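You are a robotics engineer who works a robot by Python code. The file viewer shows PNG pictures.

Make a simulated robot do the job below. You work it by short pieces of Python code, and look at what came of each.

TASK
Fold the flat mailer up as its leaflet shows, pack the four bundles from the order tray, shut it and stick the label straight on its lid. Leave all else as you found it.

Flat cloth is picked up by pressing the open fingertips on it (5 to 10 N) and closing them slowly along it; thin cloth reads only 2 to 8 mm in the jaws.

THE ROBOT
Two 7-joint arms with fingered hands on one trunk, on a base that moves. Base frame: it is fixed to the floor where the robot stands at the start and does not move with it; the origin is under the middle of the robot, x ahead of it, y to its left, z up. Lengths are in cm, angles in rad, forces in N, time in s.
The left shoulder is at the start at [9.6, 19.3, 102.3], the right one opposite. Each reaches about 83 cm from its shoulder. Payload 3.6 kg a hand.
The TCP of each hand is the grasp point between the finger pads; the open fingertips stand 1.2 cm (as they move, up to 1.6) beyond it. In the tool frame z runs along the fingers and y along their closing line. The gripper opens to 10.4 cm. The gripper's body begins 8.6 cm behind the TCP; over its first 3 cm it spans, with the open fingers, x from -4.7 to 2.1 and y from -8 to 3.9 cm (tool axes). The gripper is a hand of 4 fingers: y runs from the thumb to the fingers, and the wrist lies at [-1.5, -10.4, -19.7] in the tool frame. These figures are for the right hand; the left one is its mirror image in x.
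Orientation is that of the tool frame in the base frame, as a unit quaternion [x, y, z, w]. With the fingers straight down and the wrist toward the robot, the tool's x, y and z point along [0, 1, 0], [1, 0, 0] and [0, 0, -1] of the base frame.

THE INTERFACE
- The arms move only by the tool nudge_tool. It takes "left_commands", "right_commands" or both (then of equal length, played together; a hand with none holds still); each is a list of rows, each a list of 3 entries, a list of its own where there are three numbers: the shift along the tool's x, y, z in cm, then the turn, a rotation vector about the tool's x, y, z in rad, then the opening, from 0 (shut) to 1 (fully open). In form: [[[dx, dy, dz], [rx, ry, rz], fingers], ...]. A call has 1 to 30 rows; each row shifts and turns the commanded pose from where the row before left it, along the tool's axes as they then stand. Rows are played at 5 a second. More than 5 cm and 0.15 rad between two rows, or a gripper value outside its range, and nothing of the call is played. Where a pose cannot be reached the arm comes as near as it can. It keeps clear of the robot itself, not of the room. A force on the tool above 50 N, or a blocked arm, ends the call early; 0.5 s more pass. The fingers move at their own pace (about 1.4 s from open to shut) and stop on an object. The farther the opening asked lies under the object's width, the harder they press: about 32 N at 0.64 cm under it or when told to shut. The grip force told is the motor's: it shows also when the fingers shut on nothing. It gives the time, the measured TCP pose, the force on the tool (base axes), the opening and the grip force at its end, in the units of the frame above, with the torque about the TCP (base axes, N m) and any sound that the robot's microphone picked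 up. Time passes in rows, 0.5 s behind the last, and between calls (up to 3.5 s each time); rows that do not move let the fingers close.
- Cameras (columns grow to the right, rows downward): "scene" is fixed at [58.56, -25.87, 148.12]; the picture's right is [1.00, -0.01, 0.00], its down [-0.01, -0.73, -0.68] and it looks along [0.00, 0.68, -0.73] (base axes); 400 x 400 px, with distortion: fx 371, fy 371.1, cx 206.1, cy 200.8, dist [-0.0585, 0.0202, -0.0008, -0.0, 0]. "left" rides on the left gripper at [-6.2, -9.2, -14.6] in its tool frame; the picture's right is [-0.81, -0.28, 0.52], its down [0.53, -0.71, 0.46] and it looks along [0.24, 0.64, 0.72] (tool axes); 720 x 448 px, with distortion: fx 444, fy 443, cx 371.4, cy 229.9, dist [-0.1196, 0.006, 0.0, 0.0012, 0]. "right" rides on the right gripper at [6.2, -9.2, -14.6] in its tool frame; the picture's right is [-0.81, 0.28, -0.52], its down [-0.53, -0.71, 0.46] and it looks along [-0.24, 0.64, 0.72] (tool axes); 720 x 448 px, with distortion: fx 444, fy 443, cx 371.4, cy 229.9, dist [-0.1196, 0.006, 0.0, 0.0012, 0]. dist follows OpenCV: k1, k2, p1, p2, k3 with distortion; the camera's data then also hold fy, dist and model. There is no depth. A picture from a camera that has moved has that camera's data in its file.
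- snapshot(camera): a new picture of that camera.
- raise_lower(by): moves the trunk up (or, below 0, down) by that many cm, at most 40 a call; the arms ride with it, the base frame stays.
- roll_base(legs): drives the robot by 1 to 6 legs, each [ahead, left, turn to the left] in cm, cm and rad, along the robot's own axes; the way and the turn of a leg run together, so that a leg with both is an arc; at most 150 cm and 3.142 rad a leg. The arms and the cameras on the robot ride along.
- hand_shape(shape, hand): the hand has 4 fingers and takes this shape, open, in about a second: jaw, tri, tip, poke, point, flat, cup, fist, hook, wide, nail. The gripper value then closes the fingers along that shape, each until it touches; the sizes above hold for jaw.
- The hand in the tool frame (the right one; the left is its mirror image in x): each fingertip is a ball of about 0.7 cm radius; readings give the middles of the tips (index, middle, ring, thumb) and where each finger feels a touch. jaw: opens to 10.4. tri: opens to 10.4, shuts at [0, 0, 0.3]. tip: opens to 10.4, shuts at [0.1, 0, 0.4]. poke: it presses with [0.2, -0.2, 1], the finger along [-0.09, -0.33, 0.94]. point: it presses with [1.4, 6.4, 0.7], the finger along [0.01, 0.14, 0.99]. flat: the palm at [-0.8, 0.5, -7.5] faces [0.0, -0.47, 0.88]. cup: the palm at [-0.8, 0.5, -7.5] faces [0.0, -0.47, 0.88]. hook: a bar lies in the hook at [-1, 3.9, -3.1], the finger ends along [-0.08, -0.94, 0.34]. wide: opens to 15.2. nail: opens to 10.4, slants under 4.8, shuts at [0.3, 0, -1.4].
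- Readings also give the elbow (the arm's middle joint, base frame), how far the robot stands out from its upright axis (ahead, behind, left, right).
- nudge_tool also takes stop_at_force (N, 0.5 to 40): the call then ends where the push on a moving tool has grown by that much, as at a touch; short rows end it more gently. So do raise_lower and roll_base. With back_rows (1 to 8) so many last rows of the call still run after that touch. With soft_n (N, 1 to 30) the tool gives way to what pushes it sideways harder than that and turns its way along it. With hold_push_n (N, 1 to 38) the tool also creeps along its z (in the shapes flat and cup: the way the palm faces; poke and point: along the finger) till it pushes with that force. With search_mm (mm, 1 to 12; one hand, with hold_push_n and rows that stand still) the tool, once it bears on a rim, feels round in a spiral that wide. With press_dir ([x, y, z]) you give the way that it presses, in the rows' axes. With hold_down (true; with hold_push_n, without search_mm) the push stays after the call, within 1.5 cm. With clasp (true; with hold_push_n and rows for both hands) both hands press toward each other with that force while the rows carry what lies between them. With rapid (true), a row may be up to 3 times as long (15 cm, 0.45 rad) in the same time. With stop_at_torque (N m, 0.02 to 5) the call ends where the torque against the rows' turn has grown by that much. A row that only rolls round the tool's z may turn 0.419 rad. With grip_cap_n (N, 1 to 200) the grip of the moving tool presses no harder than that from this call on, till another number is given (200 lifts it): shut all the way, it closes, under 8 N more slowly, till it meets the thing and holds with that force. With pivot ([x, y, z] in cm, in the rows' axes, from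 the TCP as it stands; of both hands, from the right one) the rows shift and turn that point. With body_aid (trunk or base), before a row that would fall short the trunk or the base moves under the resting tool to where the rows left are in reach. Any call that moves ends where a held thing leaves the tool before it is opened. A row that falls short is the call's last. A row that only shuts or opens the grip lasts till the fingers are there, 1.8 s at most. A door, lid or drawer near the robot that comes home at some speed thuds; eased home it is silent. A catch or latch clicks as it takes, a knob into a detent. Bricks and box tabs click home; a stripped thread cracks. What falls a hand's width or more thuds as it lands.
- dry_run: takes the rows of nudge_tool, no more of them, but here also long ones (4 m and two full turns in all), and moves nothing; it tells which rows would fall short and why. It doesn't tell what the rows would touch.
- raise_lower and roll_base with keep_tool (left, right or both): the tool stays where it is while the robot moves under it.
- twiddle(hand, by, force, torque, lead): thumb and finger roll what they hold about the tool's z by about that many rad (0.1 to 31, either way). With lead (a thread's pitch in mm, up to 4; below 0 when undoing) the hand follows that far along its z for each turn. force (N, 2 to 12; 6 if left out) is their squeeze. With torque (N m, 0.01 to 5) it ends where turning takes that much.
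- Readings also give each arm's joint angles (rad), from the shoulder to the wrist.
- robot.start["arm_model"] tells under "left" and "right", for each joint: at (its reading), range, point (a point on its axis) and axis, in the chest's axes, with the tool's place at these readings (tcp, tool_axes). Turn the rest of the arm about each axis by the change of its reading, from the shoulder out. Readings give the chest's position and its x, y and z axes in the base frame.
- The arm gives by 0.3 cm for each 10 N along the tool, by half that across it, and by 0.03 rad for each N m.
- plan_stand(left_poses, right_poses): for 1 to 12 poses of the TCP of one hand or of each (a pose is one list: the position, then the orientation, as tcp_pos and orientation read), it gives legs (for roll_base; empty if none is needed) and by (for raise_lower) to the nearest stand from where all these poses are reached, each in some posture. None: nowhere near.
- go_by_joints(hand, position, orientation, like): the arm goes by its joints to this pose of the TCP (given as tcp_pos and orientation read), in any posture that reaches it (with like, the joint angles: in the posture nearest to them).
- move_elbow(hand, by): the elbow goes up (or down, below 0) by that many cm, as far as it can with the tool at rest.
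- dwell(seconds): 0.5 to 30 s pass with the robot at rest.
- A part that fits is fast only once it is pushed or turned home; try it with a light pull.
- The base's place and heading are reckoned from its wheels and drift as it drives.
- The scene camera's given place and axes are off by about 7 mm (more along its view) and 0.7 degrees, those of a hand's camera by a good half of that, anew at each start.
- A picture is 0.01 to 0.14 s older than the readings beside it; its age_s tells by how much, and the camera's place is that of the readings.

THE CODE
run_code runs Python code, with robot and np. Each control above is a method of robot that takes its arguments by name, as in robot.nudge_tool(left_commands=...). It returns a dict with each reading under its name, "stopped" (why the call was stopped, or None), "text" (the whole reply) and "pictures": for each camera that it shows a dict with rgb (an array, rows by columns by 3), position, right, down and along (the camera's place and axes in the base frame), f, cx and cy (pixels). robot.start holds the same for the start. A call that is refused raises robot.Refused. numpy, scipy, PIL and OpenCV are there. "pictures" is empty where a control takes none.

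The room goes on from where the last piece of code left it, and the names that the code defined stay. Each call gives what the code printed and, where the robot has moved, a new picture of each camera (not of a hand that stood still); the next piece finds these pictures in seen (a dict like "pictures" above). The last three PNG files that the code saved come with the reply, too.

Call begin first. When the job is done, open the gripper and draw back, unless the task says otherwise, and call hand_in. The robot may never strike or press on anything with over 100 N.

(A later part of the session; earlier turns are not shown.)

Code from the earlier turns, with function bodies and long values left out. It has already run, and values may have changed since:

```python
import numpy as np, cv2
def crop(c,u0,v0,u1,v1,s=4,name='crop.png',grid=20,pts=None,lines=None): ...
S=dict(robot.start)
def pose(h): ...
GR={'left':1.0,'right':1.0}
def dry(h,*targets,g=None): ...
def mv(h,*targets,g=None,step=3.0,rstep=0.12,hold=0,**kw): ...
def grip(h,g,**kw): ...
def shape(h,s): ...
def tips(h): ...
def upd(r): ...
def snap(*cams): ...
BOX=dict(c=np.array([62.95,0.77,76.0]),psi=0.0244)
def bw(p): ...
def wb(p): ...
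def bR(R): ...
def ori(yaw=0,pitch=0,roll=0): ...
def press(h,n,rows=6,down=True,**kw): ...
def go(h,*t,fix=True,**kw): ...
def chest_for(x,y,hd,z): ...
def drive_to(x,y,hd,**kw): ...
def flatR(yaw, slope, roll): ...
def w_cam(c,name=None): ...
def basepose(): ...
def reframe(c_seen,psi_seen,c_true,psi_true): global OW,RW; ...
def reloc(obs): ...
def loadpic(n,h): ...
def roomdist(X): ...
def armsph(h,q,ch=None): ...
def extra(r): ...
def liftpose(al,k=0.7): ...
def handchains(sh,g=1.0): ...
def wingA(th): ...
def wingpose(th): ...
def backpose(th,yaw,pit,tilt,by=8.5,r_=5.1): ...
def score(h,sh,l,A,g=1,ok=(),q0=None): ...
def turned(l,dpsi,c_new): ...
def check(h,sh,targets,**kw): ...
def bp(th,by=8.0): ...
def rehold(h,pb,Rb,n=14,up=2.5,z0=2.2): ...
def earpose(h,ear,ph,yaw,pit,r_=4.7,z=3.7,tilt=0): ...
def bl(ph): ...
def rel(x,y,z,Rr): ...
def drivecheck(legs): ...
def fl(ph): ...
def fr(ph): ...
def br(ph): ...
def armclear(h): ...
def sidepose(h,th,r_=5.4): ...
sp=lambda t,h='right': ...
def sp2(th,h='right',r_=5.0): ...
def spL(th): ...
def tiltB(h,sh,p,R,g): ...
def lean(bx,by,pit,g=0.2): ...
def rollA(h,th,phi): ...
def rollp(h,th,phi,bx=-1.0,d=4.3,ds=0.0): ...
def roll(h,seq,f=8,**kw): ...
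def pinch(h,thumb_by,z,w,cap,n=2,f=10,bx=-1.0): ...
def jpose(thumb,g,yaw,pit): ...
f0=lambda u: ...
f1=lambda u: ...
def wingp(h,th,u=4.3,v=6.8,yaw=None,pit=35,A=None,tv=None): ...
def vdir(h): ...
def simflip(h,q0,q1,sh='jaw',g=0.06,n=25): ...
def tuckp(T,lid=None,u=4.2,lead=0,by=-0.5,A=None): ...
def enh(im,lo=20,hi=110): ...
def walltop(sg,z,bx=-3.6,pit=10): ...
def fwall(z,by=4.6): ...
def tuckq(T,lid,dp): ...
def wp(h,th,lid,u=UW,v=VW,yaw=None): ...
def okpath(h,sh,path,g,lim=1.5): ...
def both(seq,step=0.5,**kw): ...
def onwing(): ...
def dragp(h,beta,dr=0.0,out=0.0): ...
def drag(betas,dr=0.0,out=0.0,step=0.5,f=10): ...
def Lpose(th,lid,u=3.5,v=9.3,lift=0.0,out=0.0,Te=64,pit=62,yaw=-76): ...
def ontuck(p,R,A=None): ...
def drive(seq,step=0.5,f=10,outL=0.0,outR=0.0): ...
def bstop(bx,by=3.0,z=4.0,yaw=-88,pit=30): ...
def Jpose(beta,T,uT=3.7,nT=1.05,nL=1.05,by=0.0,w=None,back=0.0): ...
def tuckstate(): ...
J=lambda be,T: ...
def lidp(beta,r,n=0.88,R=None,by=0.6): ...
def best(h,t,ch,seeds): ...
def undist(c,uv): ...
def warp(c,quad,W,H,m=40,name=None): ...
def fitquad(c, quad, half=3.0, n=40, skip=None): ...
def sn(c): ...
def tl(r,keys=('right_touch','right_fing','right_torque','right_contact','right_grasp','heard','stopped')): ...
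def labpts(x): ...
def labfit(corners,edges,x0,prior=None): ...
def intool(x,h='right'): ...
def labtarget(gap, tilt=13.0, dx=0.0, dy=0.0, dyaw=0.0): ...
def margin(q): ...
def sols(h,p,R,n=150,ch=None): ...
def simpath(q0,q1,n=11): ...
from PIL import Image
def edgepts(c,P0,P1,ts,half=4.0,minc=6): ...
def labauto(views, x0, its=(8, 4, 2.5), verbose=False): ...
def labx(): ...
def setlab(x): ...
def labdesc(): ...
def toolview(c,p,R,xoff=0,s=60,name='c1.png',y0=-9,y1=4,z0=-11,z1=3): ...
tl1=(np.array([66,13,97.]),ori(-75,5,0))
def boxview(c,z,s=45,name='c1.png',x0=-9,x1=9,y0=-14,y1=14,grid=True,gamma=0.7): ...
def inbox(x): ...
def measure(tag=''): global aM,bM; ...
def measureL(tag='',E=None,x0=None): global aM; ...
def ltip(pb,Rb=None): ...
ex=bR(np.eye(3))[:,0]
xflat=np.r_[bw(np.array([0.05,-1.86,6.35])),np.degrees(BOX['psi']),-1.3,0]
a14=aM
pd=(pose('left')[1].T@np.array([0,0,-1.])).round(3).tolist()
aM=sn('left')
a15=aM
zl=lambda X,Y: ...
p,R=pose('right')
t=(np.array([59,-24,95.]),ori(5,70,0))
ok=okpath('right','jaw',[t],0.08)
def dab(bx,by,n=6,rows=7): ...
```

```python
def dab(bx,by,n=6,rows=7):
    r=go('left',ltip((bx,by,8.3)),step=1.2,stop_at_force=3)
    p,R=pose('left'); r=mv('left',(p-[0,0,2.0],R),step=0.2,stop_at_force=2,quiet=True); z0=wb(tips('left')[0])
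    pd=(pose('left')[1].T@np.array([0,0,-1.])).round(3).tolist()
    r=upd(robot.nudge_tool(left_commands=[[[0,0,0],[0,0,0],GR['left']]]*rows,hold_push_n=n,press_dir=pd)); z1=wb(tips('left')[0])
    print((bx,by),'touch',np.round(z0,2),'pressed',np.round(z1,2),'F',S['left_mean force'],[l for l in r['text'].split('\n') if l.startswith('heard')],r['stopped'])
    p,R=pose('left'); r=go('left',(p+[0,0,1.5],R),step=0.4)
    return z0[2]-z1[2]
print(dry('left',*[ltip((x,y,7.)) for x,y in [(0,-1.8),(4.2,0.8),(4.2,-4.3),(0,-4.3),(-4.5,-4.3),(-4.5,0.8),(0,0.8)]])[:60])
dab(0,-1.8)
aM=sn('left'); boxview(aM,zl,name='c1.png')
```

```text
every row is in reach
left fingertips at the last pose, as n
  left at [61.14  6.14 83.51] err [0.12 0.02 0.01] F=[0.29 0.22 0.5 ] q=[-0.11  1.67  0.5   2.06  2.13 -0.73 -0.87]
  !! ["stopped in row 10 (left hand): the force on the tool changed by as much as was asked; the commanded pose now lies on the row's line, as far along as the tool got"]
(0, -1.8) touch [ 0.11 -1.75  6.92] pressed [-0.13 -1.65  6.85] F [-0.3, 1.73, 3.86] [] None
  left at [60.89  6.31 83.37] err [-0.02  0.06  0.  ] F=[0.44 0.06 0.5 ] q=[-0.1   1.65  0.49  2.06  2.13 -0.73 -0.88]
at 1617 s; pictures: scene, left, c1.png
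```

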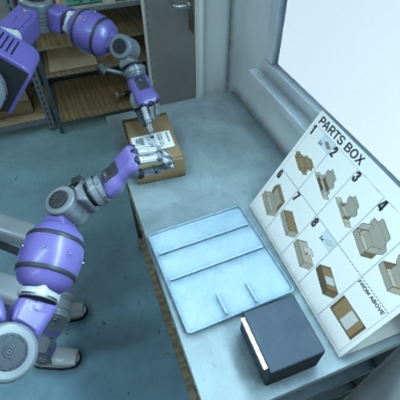

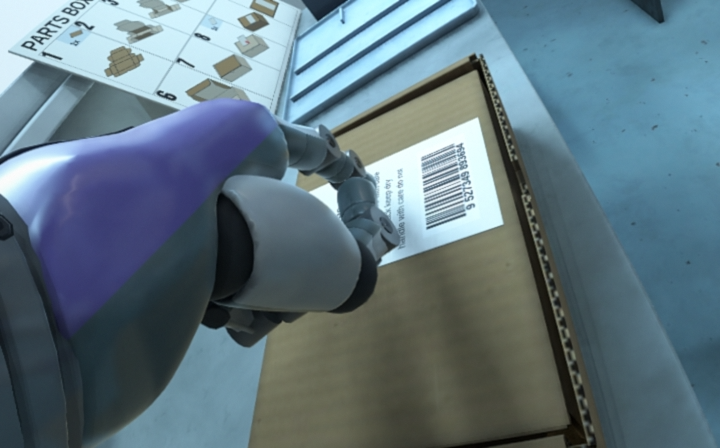

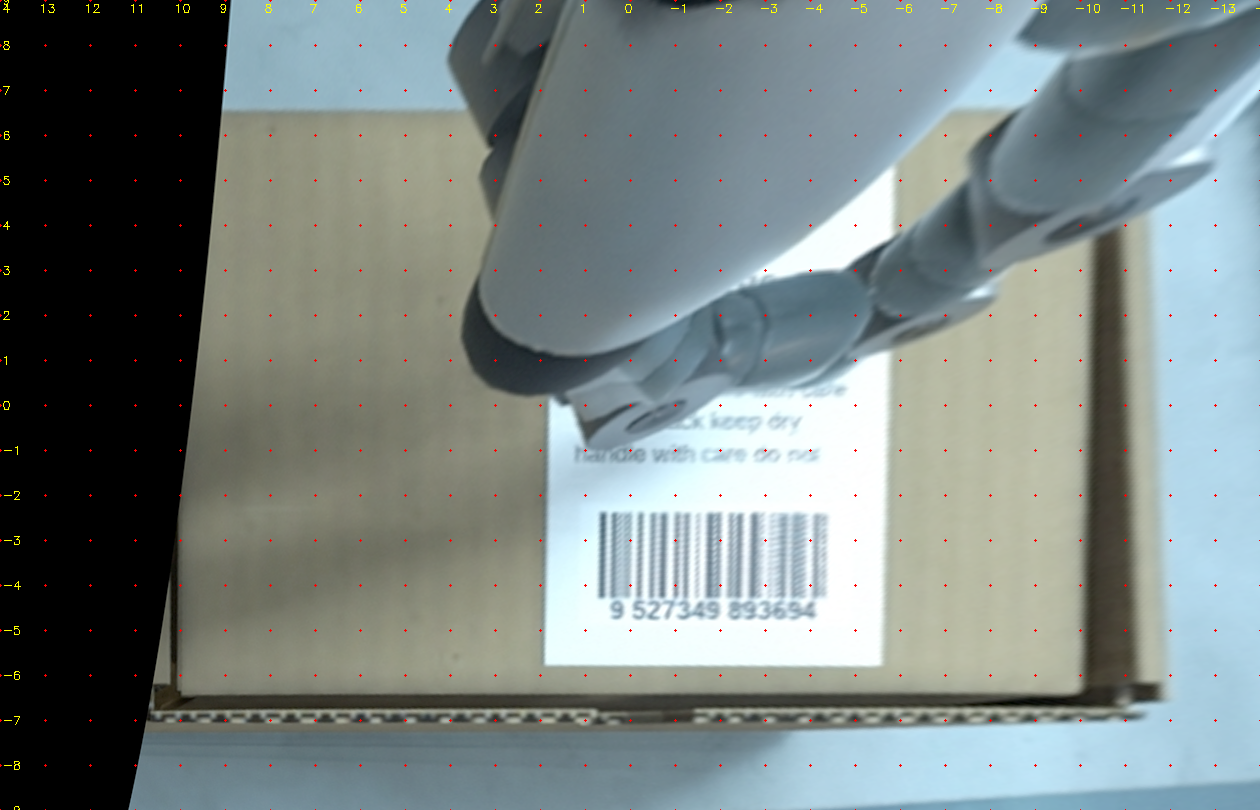

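```python
for bx,by in [(4.2,0.6),(4.2,-4.4),(0,-4.4),(-4.5,-4.4),(-4.5,-1.9),(-4.5,0.6),(0,0.6),(-0.2,-1.9)]:
    d=dab(bx,by,n=7,rows=11)
    if d>0.7: print('lid sinks',d); break
r=go('left',ltip((2,2,14)),tl1,step=2.0,stop_at_force=5)
aF=sn('left'); boxview(aF,zl,name='c1.png')
```

```text
left at [65.27  8.38 83.64] err [-0.06  0.04  0.14] F=[-0.42 -0.28 -0.4 ] q=[-0.2   1.77  0.54  1.87  2.33 -0.75 -1.08]
  !! ["stopped in row 10 (left hand): the force on the tool changed by as much as was asked; the commanded pose now lies on the row's line, as far along as the tool got"]
(4.2, 0.6) touch [3.85 0.54 7.02] pressed [3.87 0.49 6.9 ] F [-0.52, 0.78, 5.85] [] None
  left at [65.14  8.2  83.41] err [ 0.13 -0.15 -0.09] F=[-0.51 -0.24  0.3 ] q=[-0.21  1.76  0.55  1.87  2.35 -0.74 -1.1 ]
  left at [65.23  3.47 83.68] err [0.12 0.13 0.18] F=[ 0.84 -0.93 -0.5 ] q=[-0.27  1.9   0.57  1.93  2.37 -0.59 -1.01]
  !! ["stopped in row 9 (left hand): the force on the tool changed by as much as was asked; the commanded pose now lies on the row's line, as far along as the tool got"]
(4.2, -4.4) touch [ 4.08 -4.4   7.01] pressed [ 4.37 -4.57  6.91] F [-0.93, 1.15, 5.4] [] None
  left at [65.08  3.16 83.38] err [-0.13 -0.1  -0.08] F=[-0.16  0.16 -0.1 ] q=[-0.29  1.89  0.58  1.93  2.36 -0.58 -1.01]
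  left at [60.99  3.56 83.51] err [0.09 0.03 0.01] F=[-0.58 -0.75  0.  ] q=[-0.1   1.79  0.45  2.1   2.14 -0.6  -0.81]
  !! ["stopped in row 10 (left hand): the force on the tool changed by as much as was asked; the commanded pose now lies on the row's line, as far along as the tool got"]
(0, -4.4) touch [ 0.14 -4.23  6.83] pressed [ 0.08 -4.27  6.64] F [-0.4, 0.94, 5.59] [] None
  left at [61.03  3.74 83.38] err [0.04 0.06 0.1 ] F=[ 0.08 -0.67 -0.9 ] q=[-0.12  1.76  0.46  2.09  2.16 -0.6  -0.85]
  left at [56.5   3.71 83.55] err [ 0.08 -0.02  0.05] F=[ 0.53 -0.61 -0.4 ] q=[ 0.03  1.56  0.4   2.27  1.85 -0.74 -0.59]
  !! ["stopped in row 10 (left hand): the force on the tool changed by as much as was asked; the commanded pose now lies on the row's line, as far along as the tool got"]
(-4.5, -4.4) touch [-4.4  -4.49  6.77] pressed [-4.45 -4.46  6.74] F [-1.09, 1.61, 5.72] [] None
  left at [56.56  3.83 83.13] err [ 0.09  0.16 -0.05] F=[ 1.42 -0.18 -0.2 ] q=[ 0.03  1.54  0.39  2.27  1.85 -0.74 -0.62]
  left at [56.54  6.24 83.67] err [0.02 0.01 0.17] F=[-0.56  0.52  0.8 ] q=[ 0.04  1.41  0.47  2.24  1.85 -0.92 -0.66]
  !! ["stopped in row 10 (left hand): the force on the tool changed by as much as was asked; the commanded pose now lies on the row's line, as far along as the tool got"]
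(-4.5, -1.9) touch [-4.45 -2.12  6.72] pressed [-4.45 -2.15  6.55] F [-0.4, 1.65, 5.47] [] None
  left at [56.67  6.15 83.14] err [ 0.07  0.05 -0.02] F=[ 0.15 -0.48  0.2 ] q=[ 0.05  1.4   0.45  2.23  1.86 -0.9  -0.69]
  left at [56.66  8.61 83.46] err [ 0.02 -0.11 -0.04] F=[-0.02  0.54  0.9 ] q=[ 0.03  1.3   0.55  2.2   1.85 -1.04 -0.72]
  !! ["stopped in row 9 (left hand): the force on the tool changed by as much as was asked; the commanded pose now lies on the row's line, as far along as the tool got"]
(-4.5, 0.6) touch [-4.43  0.43  6.74] pressed [-4.41  0.32  6.59] F [-0.51, 0.92, 5.64] [] None
  left at [56.71  8.82 83.09] err [ 0.09  0.19 -0.04] F=[0.64 0.62 1.1 ] q=[ 0.04  1.29  0.53  2.19  1.85 -1.04 -0.74]
  left at [61.31  8.44 83.53] err [ 0.18 -0.09  0.03] F=[-0.26 -0.12  0.7 ] q=[ 0.12  1.58  0.31  2.03  2.11 -0.83 -0.91]
  !! ["stopped in row 10 (left hand): the force on the tool changed by as much as was asked; the commanded pose now lies on the row's line, as far along as the tool got"]
(0, 0.6) touch [0.04 0.43 6.81] pressed [0.14 0.34 6.82] F [-0.53, 1.14, 5.57] [] None
  left at [61.16  8.33 83.38] err [-0.06  0.01 -0.01] F=[-0.27  0.73 -0.9 ] q=[ 0.13  1.57  0.3   2.03  2.11 -0.82 -0.92]
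  left at [60.74  5.89 83.6 ] err [-0.08 -0.15  0.1 ] F=[ 0.35  0.41 -0.1 ] q=[ 0.07  1.71  0.3   2.08  2.15 -0.68 -0.88]
  !! ["stopped in row 10 (left hand): the force on the tool changed by as much as was asked; the commanded pose now lies on the row's line, as far along as the tool got"]
(-0.2, -1.9) touch [-0.26 -2.1   6.98] pressed [-0.43 -2.23  6.75] F [-1.04, 0.94, 5.69] [] None
  left at [60.57  5.77 83.35] err [-0.02 -0.02  0.04] F=[0.33 0.94 0.3 ] q=[ 0.05  1.69  0.3   2.08  2.17 -0.68 -0.9 ]
  left at [66.1  13.09 96.99] err [ 0.1   0.09 -0.01] F=[ 0.53 -0.61  0.  ] q=[ 0.28  1.76  0.45  1.76  2.32 -1.15 -0.88]
at 1706 s; pictures: scene, left, c1.png
```

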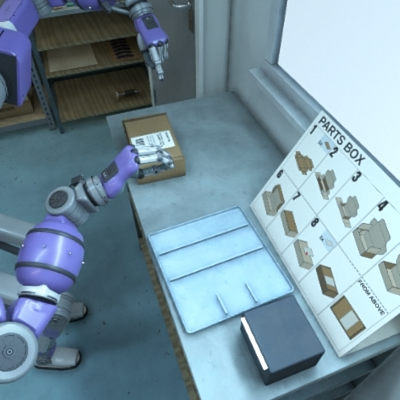

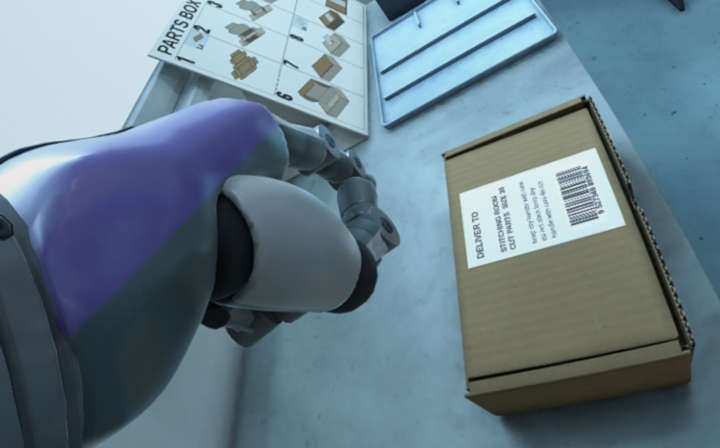

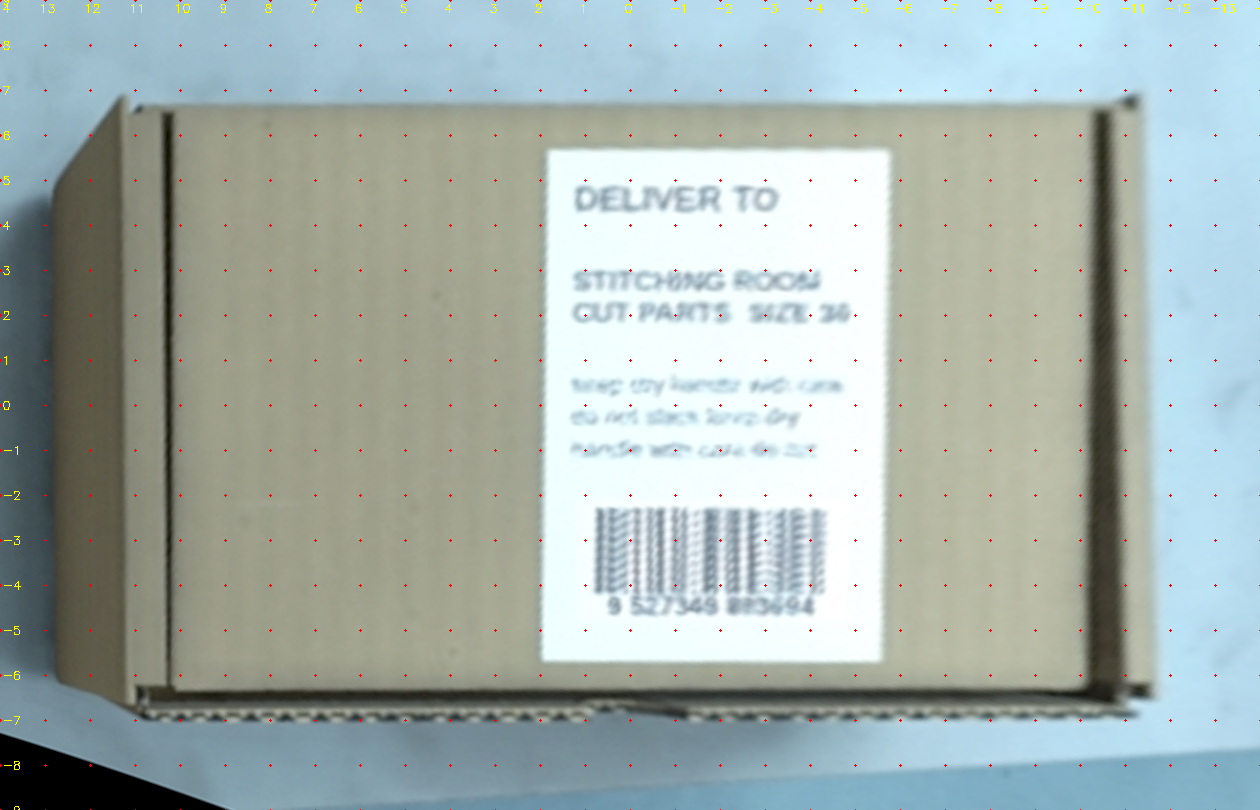

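```python
def rub(b0,b1_,n=5,step=0.35,pre=6):
    r=go('left',ltip((b0[0],b0[1],8.3)),step=1.5,stop_at_force=3)
    p,R=pose('left'); r=mv('left',(p-[0,0,2.0],R),step=0.2,stop_at_force=2,quiet=True); z0=wb(tips('left')[0])
    R=pose('left')[1]; pd=(R.T@np.array([0,0,-1.])).round(3).tolist()
    d=R.T@(bR(np.eye(3))@np.array([b1_[0]-b0[0],b1_[1]-b0[1],0.])); k=max(1,int(np.ceil(np.linalg.norm(d)/step)))
    rows=[[[0,0,0],[0,0,0],GR['left']]]*pre+[[(d/k).round(4).tolist(),[0,0,0],GR['left']]]*k
    r=upd(robot.nudge_tool(left_commands=rows,hold_push_n=n,press_dir=pd)); z1=wb(tips('left')[0])
    print(b0,'touch',np.round(z0,2),'end',np.round(z1,2),'F',S['left_contact_force'],[l for l in r['text'].split('\n') if l.startswith('heard')],r['stopped'])
    p,R=pose('left'); r=go('left',(p+[0,0,1.5],R),step=0.4)
r=go('left',ltip((1,0,12)),step=2.0,stop_at_force=5)
d=dab(0.5,-1.9,n=12,rows=12); print('sank',d)
rub((-0.5,-1.9),(0.1,-1.9),n=5,step=0.15)
r=go('left',ltip((2,2,14)),tl1,step=2.0,stop_at_force=5)
aF2=sn('left'); boxview(aF2,zl,name='c1.png')
```

```text
left at [62.12  8.1  87.17] err [ 0.01  0.22 -0.03] F=[-0.19 -0.25 -0.9 ] q=[ 0.18  1.63  0.34  2.02  2.15 -0.88 -0.86]
  left at [61.52  6.06 83.53] err [0.01 0.05 0.03] F=[0.21 1.2  0.3 ] q=[ 0.02  1.74  0.33  2.05  2.2  -0.67 -0.92]
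  !! ["stopped in row 9 (left hand): the force on the tool changed by as much as was asked; the commanded pose now lies on the row's line, as far along as the tool got"]
(0.5, -1.9) touch [ 0.53 -1.76  6.97] pressed [ 0.51 -2.01  6.77] F [-1.76, 2.64, 10.18] [] None
  left at [61.33  5.91 83.12] err [-0.11 -0.07 -0.08] F=[-0.01 -0.63  1.  ] q=[ 0.    1.7   0.34  2.05  2.21 -0.66 -0.95]
sank 0.20236522650095878
  left at [60.63  6.07 83.46] err [ 0.11  0.02 -0.04] F=[-0.48 -0.47  0.1 ] q=[ 0.06  1.69  0.31  2.08  2.14 -0.7  -0.87]
  !! ["stopped in row 9 (left hand): the force on the tool changed by as much as was asked; the commanded pose now lies on the row's line, as far along as the tool got"]
(-0.5, -1.9) touch [-0.34 -1.89  6.92] end [-0.   -1.96  6.78] F [-2.5   0.14  5.2 ] [] None
  left at [61.12  5.95 83.5 ] err [ 0.1  -0.08  0.08] F=[0.89 0.11 1.2 ] q=[ 0.03  1.71  0.33  2.06  2.18 -0.69 -0.9 ]
  left at [66.12 13.   97.  ] err [ 0.12 -0.   -0.  ] F=[-0.07 -0.19 -0.2 ] q=[ 0.27  1.76  0.47  1.75  2.31 -1.16 -0.86]
at 1739 s; pictures: scene, left, c1.png
```

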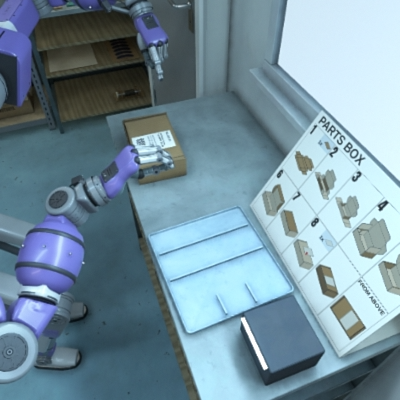

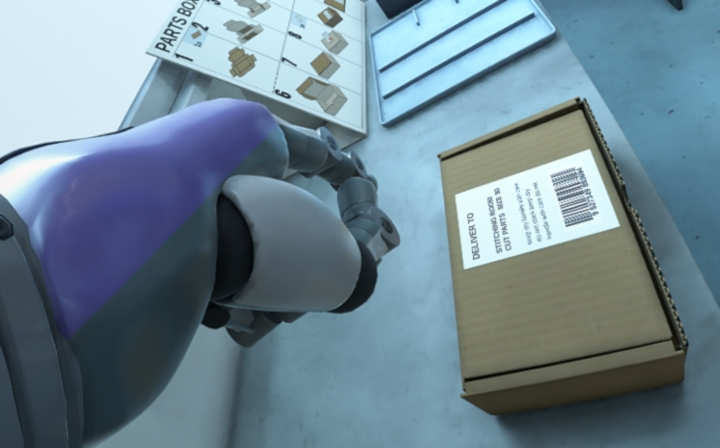

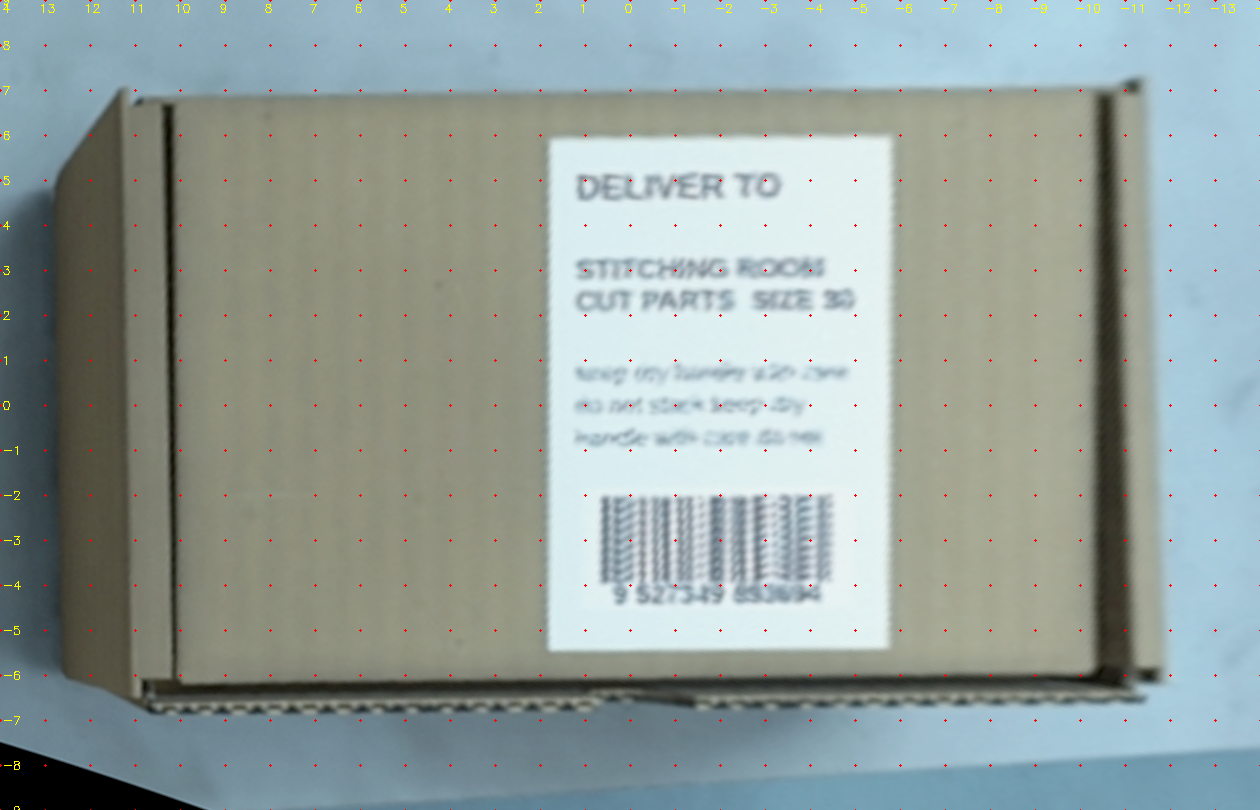

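```python
BOX['c']=bw(np.array([0.27,-0.08,0.])); BOX['psi']=BOX['psi']+np.radians(0.6)
r=go('left',ltip((1,0,12)),step=2.0,stop_at_force=5)
import io,contextlib
for bx,by in [(2.2,0.6),(2.2,-1.9),(2.2,-4.4),(-2.3,-4.4),(-2.3,-1.9),(-2.3,0.6)]:
    b=io.StringIO()
    with contextlib.redirect_stdout(b): d=dab(bx,by,n=8,rows=10)
    print([l for l in b.getvalue().split('\n') if 'pressed' in l][0])
    if d>0.7: print('lid sinks',d); break
r=go('left',ltip((2,2,14)),tl1,step=2.0,stop_at_force=5)
aF3=sn('left'); boxview(aF3,zl,name='c1.png')
```

```text
left at [62.33  7.74 87.19] err [ 0.03 -0.06 -0.01] F=[-0.15  0.48 -0.7 ] q=[ 0.15  1.66  0.36  2.02  2.15 -0.85 -0.84]
(2.2, 0.6) touch [2.43 0.43 7.14] pressed [2.42 0.4  6.86] F [-0.72, 1.6, 6.0] [] None
(2.2, -1.9) touch [ 2.16 -1.99  7.05] pressed [ 2.05 -1.76  6.87] F [-1.16, 0.71, 6.51] [] None
(2.2, -4.4) touch [ 2.11 -4.51  7.14] pressed [ 2.16 -4.49  6.85] F [-0.72, 0.91, 6.39] [] None
(-2.3, -4.4) touch [-2.14 -4.54  6.87] pressed [-2.16 -4.49  6.82] F [-0.9, 1.35, 6.39] [] None
(-2.3, -1.9) touch [-2.27 -1.82  6.75] pressed [-2.15 -2.01  6.63] F [-1.49, 1.88, 6.46] [] None
(-2.3, 0.6) touch [-2.15  0.51  6.89] pressed [-2.17  0.51  6.69] F [-1.49, 1.33, 6.42] [] None
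  left at [66.02 12.78 97.  ] err [ 0.02 -0.22 -0.  ] F=[-0.1  -0.28  0.2 ] q=[ 1.32  1.29 -0.23  1.77  1.91 -1.52 -0.64]
at 1809 s; pictures: scene, c1.png
```

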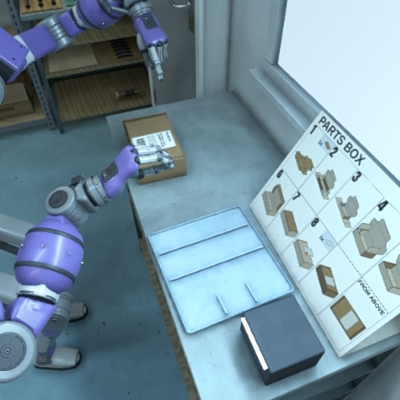

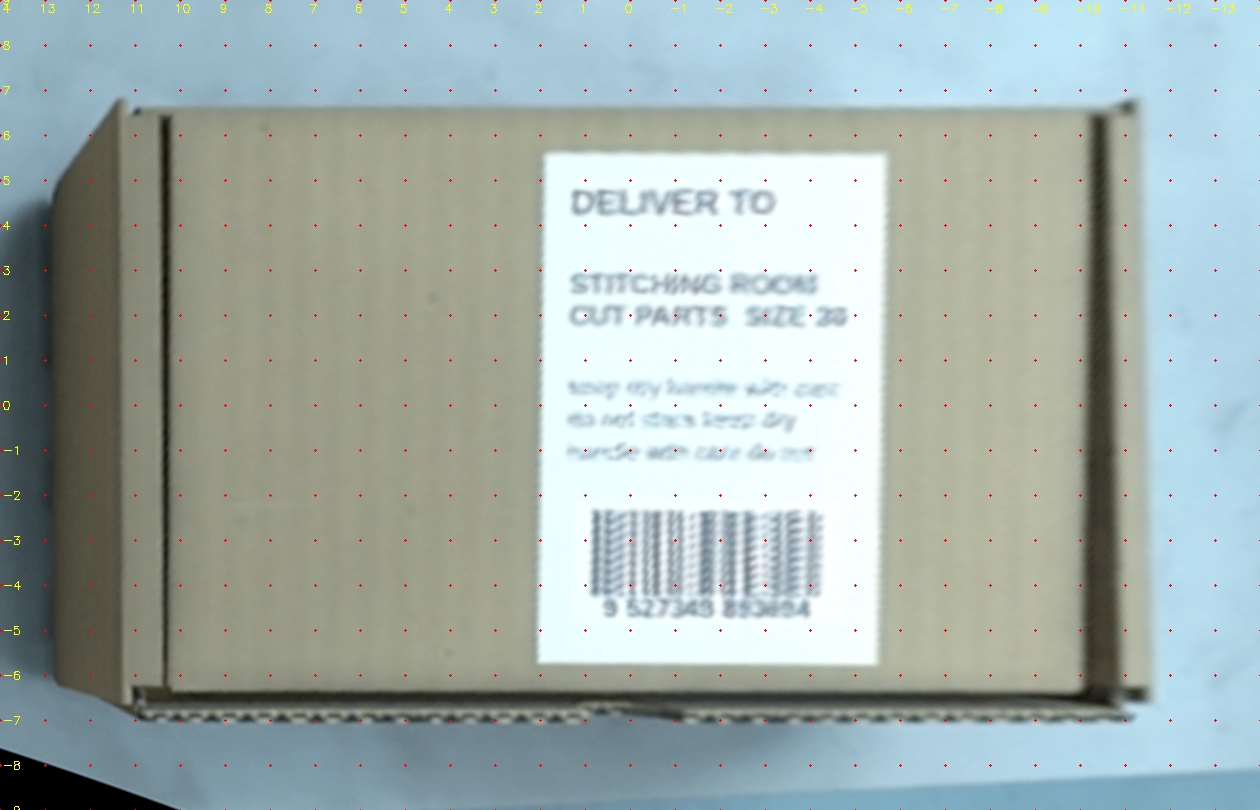

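```python
tLa=(np.array([60,20,101.]),ori(-70,20,0)); ok=okpath('left','jaw',[tLa],1.0); print(ok)
if ok[0] and not ok[1]: r=go('left',tLa,step=2.0,rstep=0.08,stop_at_force=6)
shape('left','jaw'); upd(robot.dwell(seconds=1.5))
tRa=(np.array([56,-38,99.]),ori(10,55,0)); ok=okpath('right','jaw',[tRa],1.0); print(ok)
if ok[0] and not ok[1]: r=go('right',tRa,step=2.0,rstep=0.08,stop_at_force=6)
r=grip('right',1.0,grip_cap_n=200)
upd(robot.dwell(seconds=10))
aZ,bZ,sZ=snap('left','right','scene')
s0=robot.start['pictures']['scene']['rgb']
Image.fromarray(cv2.resize(np.hstack([s0,sZ['rgb']]),None,fx=2,fy=2,interpolation=cv2.INTER_CUBIC)).save('c1.png')
Image.fromarray(cv2.resize(aZ['rgb'],None,fx=1.8,fy=1.8,interpolation=cv2.INTER_CUBIC)).save('c2.png')
print(S['left_gripper_width'],S['right_gripper_width'],GR)
```

```text
(True, [], 'every row is in reach\nleft fingertips at the last pose, as now bent (base frame): [[38.8, 72.6, 103.2], [35.2, 80.6, 106')
  left at [ 60.04  20.16 101.04] err [0.04 0.16 0.04] F=[ 0.12 -0.26 -0.1 ] q=[ 1.58  1.93 -0.89  1.81  2.69 -1.15 -1.18]
left jaw None [[-0.58, 5.88, 0.26], [1.12, 5.13, 0.41], [2.7, 4.91, 0.22], [-0.12, -5.62, 0.33]]
(False, [], 'right hand would fall short: row 1 (row 1: joint 4 at its end (1 is at the shoulder); short by 10.7 cm and 0.209 rad; an')
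t=1818.4 stop=None
  right p=[ 59.05 -24.05  94.94] F=[ 0.05 -0.76  0.8 ] T=[-0.02  0.02  0.  ] w=9.80 gf=0.1
  ! left_mean force: [-0.03, -0.22, 0.11]
  ! right_mean force: [-0.17, 0.1, -0.01]
  ! stops so far: 1
9.89 9.79 {'left': 1.0, 'right': 1.0}
at 1828 s; pictures: scene, right, left, c1.png, c2.png
```

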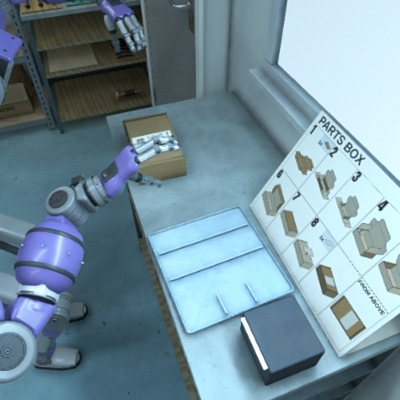

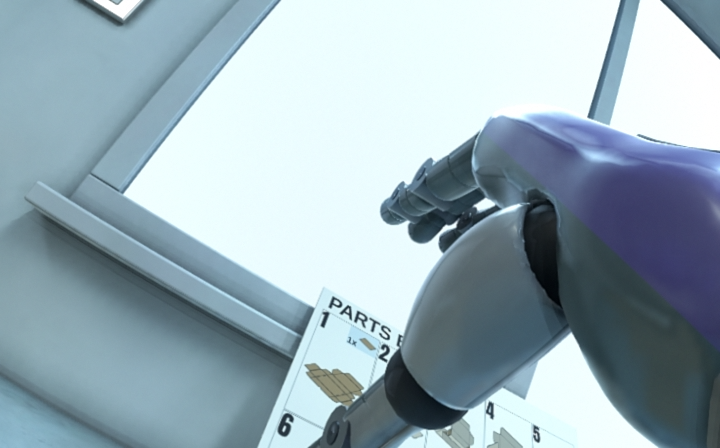

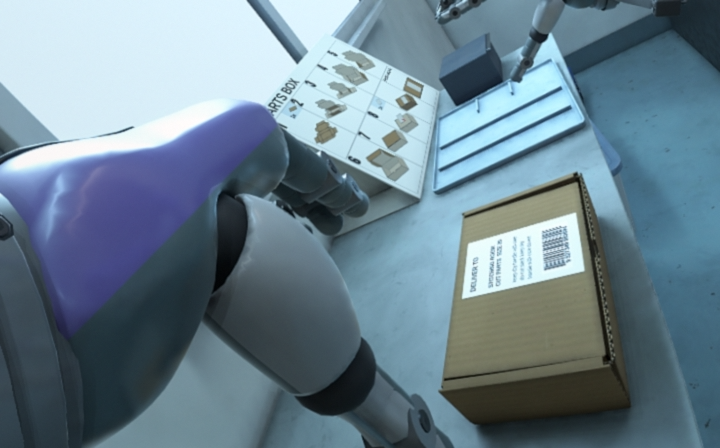

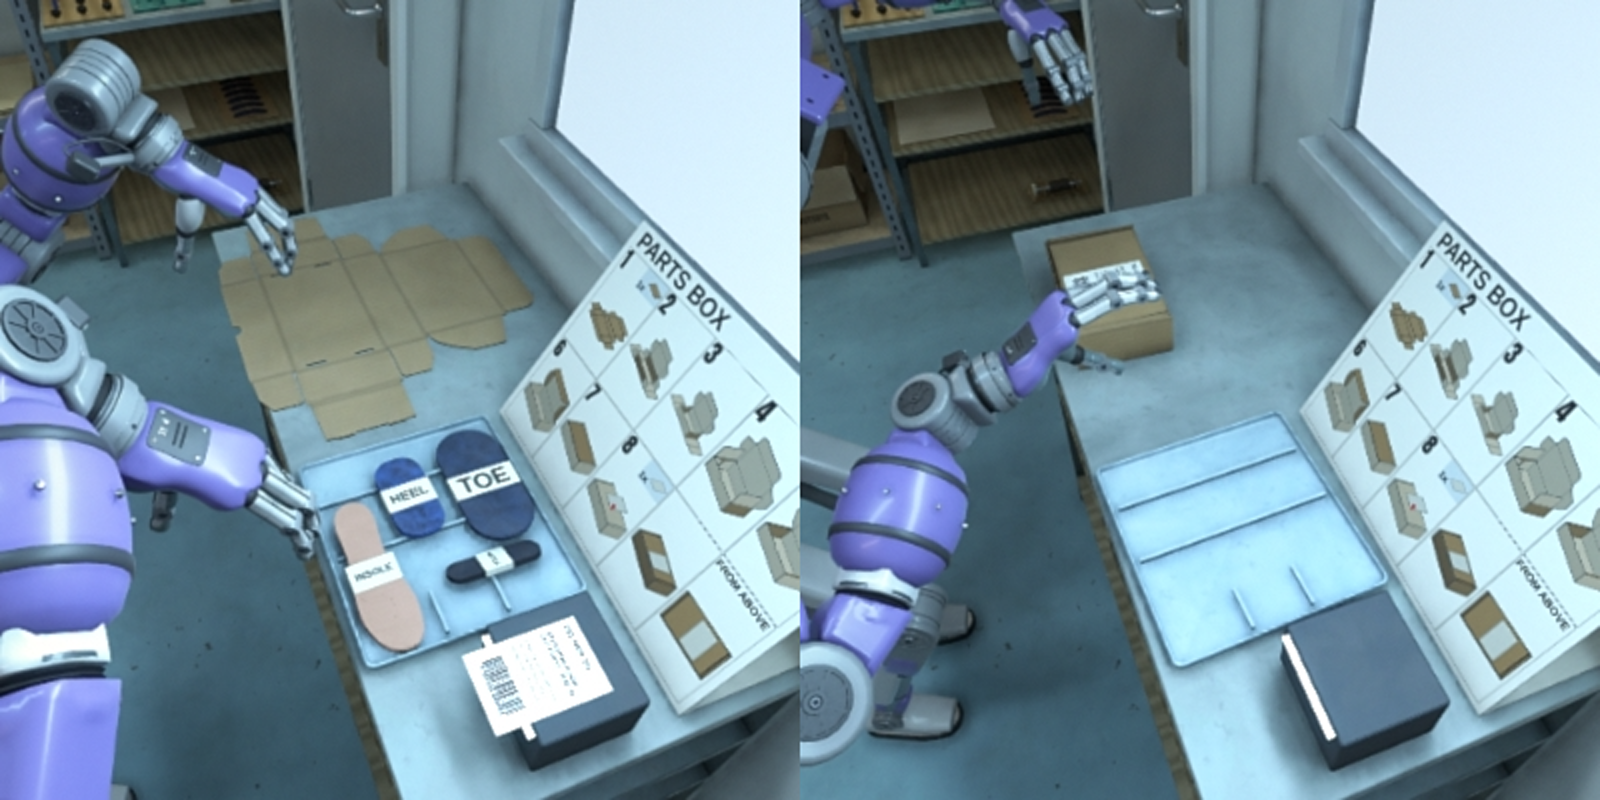

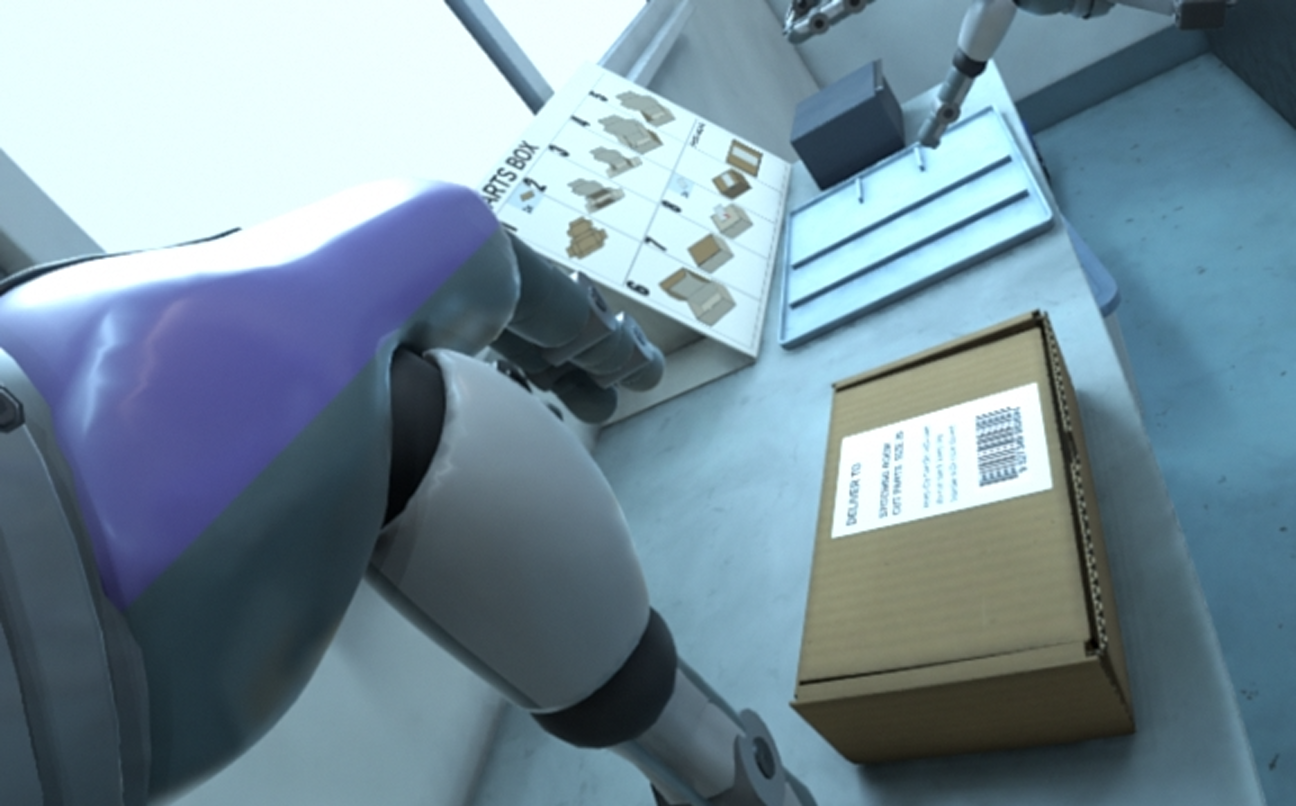

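```python
r=upd(robot.raise_lower(by=10,stop_at_force=8)); print(r['stopped'],pose('left')[0],pose('right')[0])
upd(robot.dwell(seconds=5))
aZ,sZ=snap('left','scene')
boxview(aZ,zl,name='c1.png',grid=False)
crop(sZ,90,80,230,210,s=6,name='c2.png',grid=0)
print(S['left_contact_force'],S['right_contact_force'])
```

```text
None [ 59.84  19.93 110.82] [ 59.01 -24.01 104.85]
[ 0.41 -0.04 -0.1 ] [ 0.35  0.09 -0.4 ]
at 1840 s; pictures: scene, right, left, c1.png, c2.png
```

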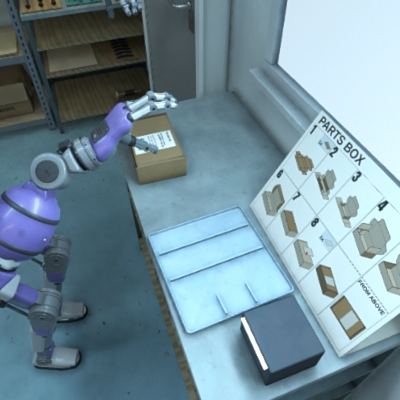

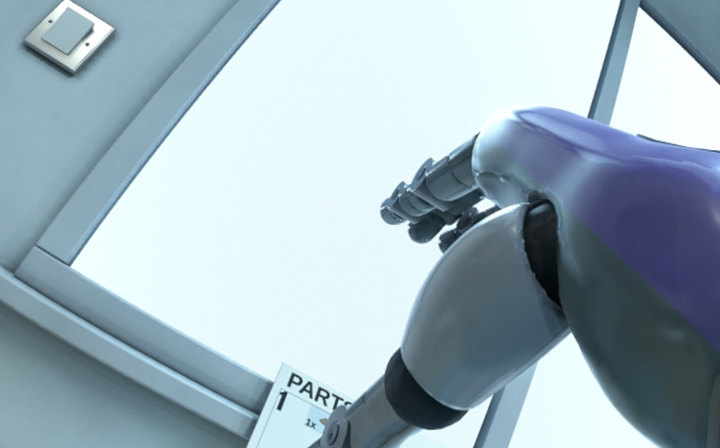

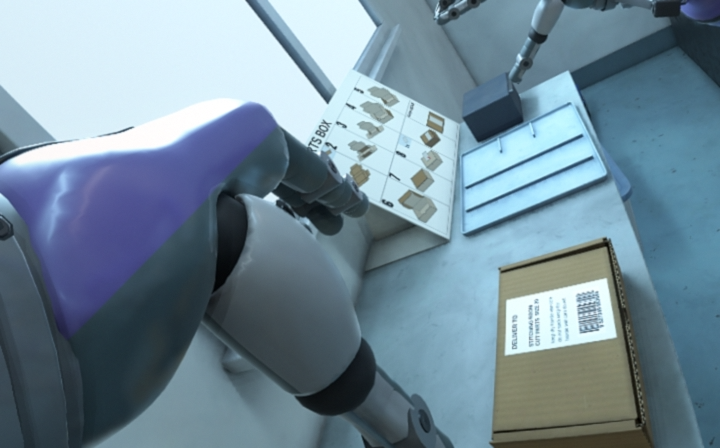

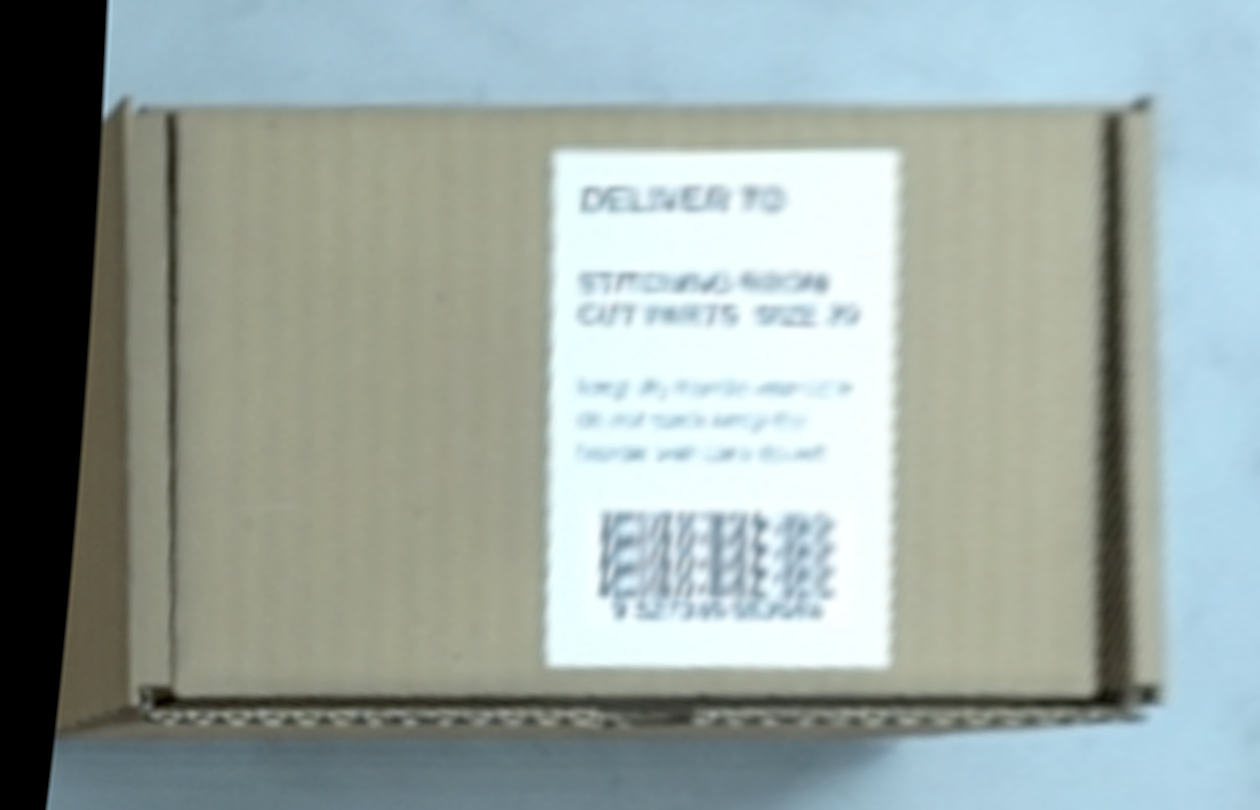

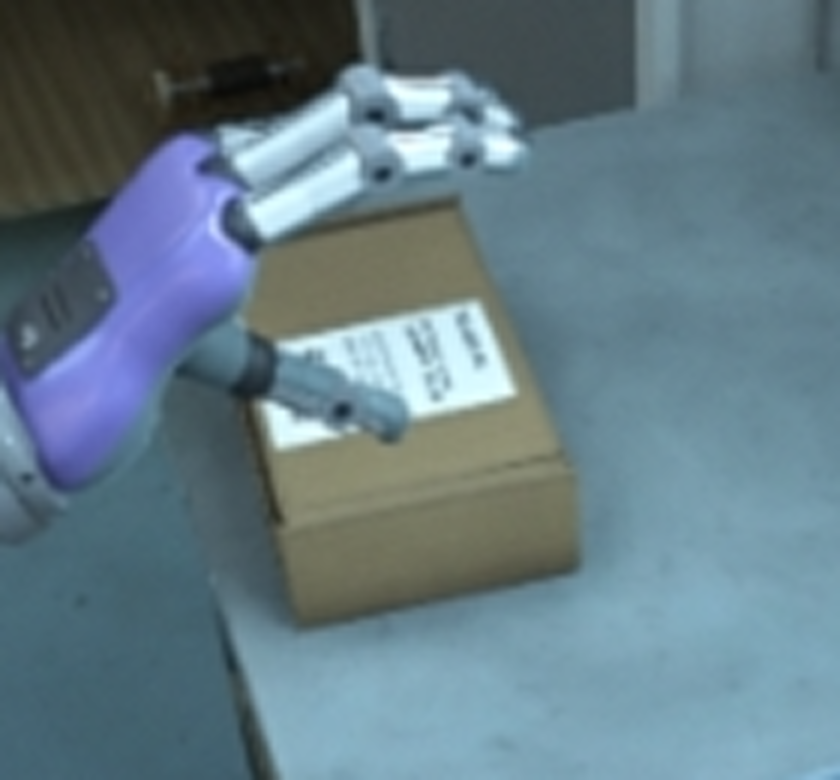

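Request:
hand_in()

```text
Handed in.
```

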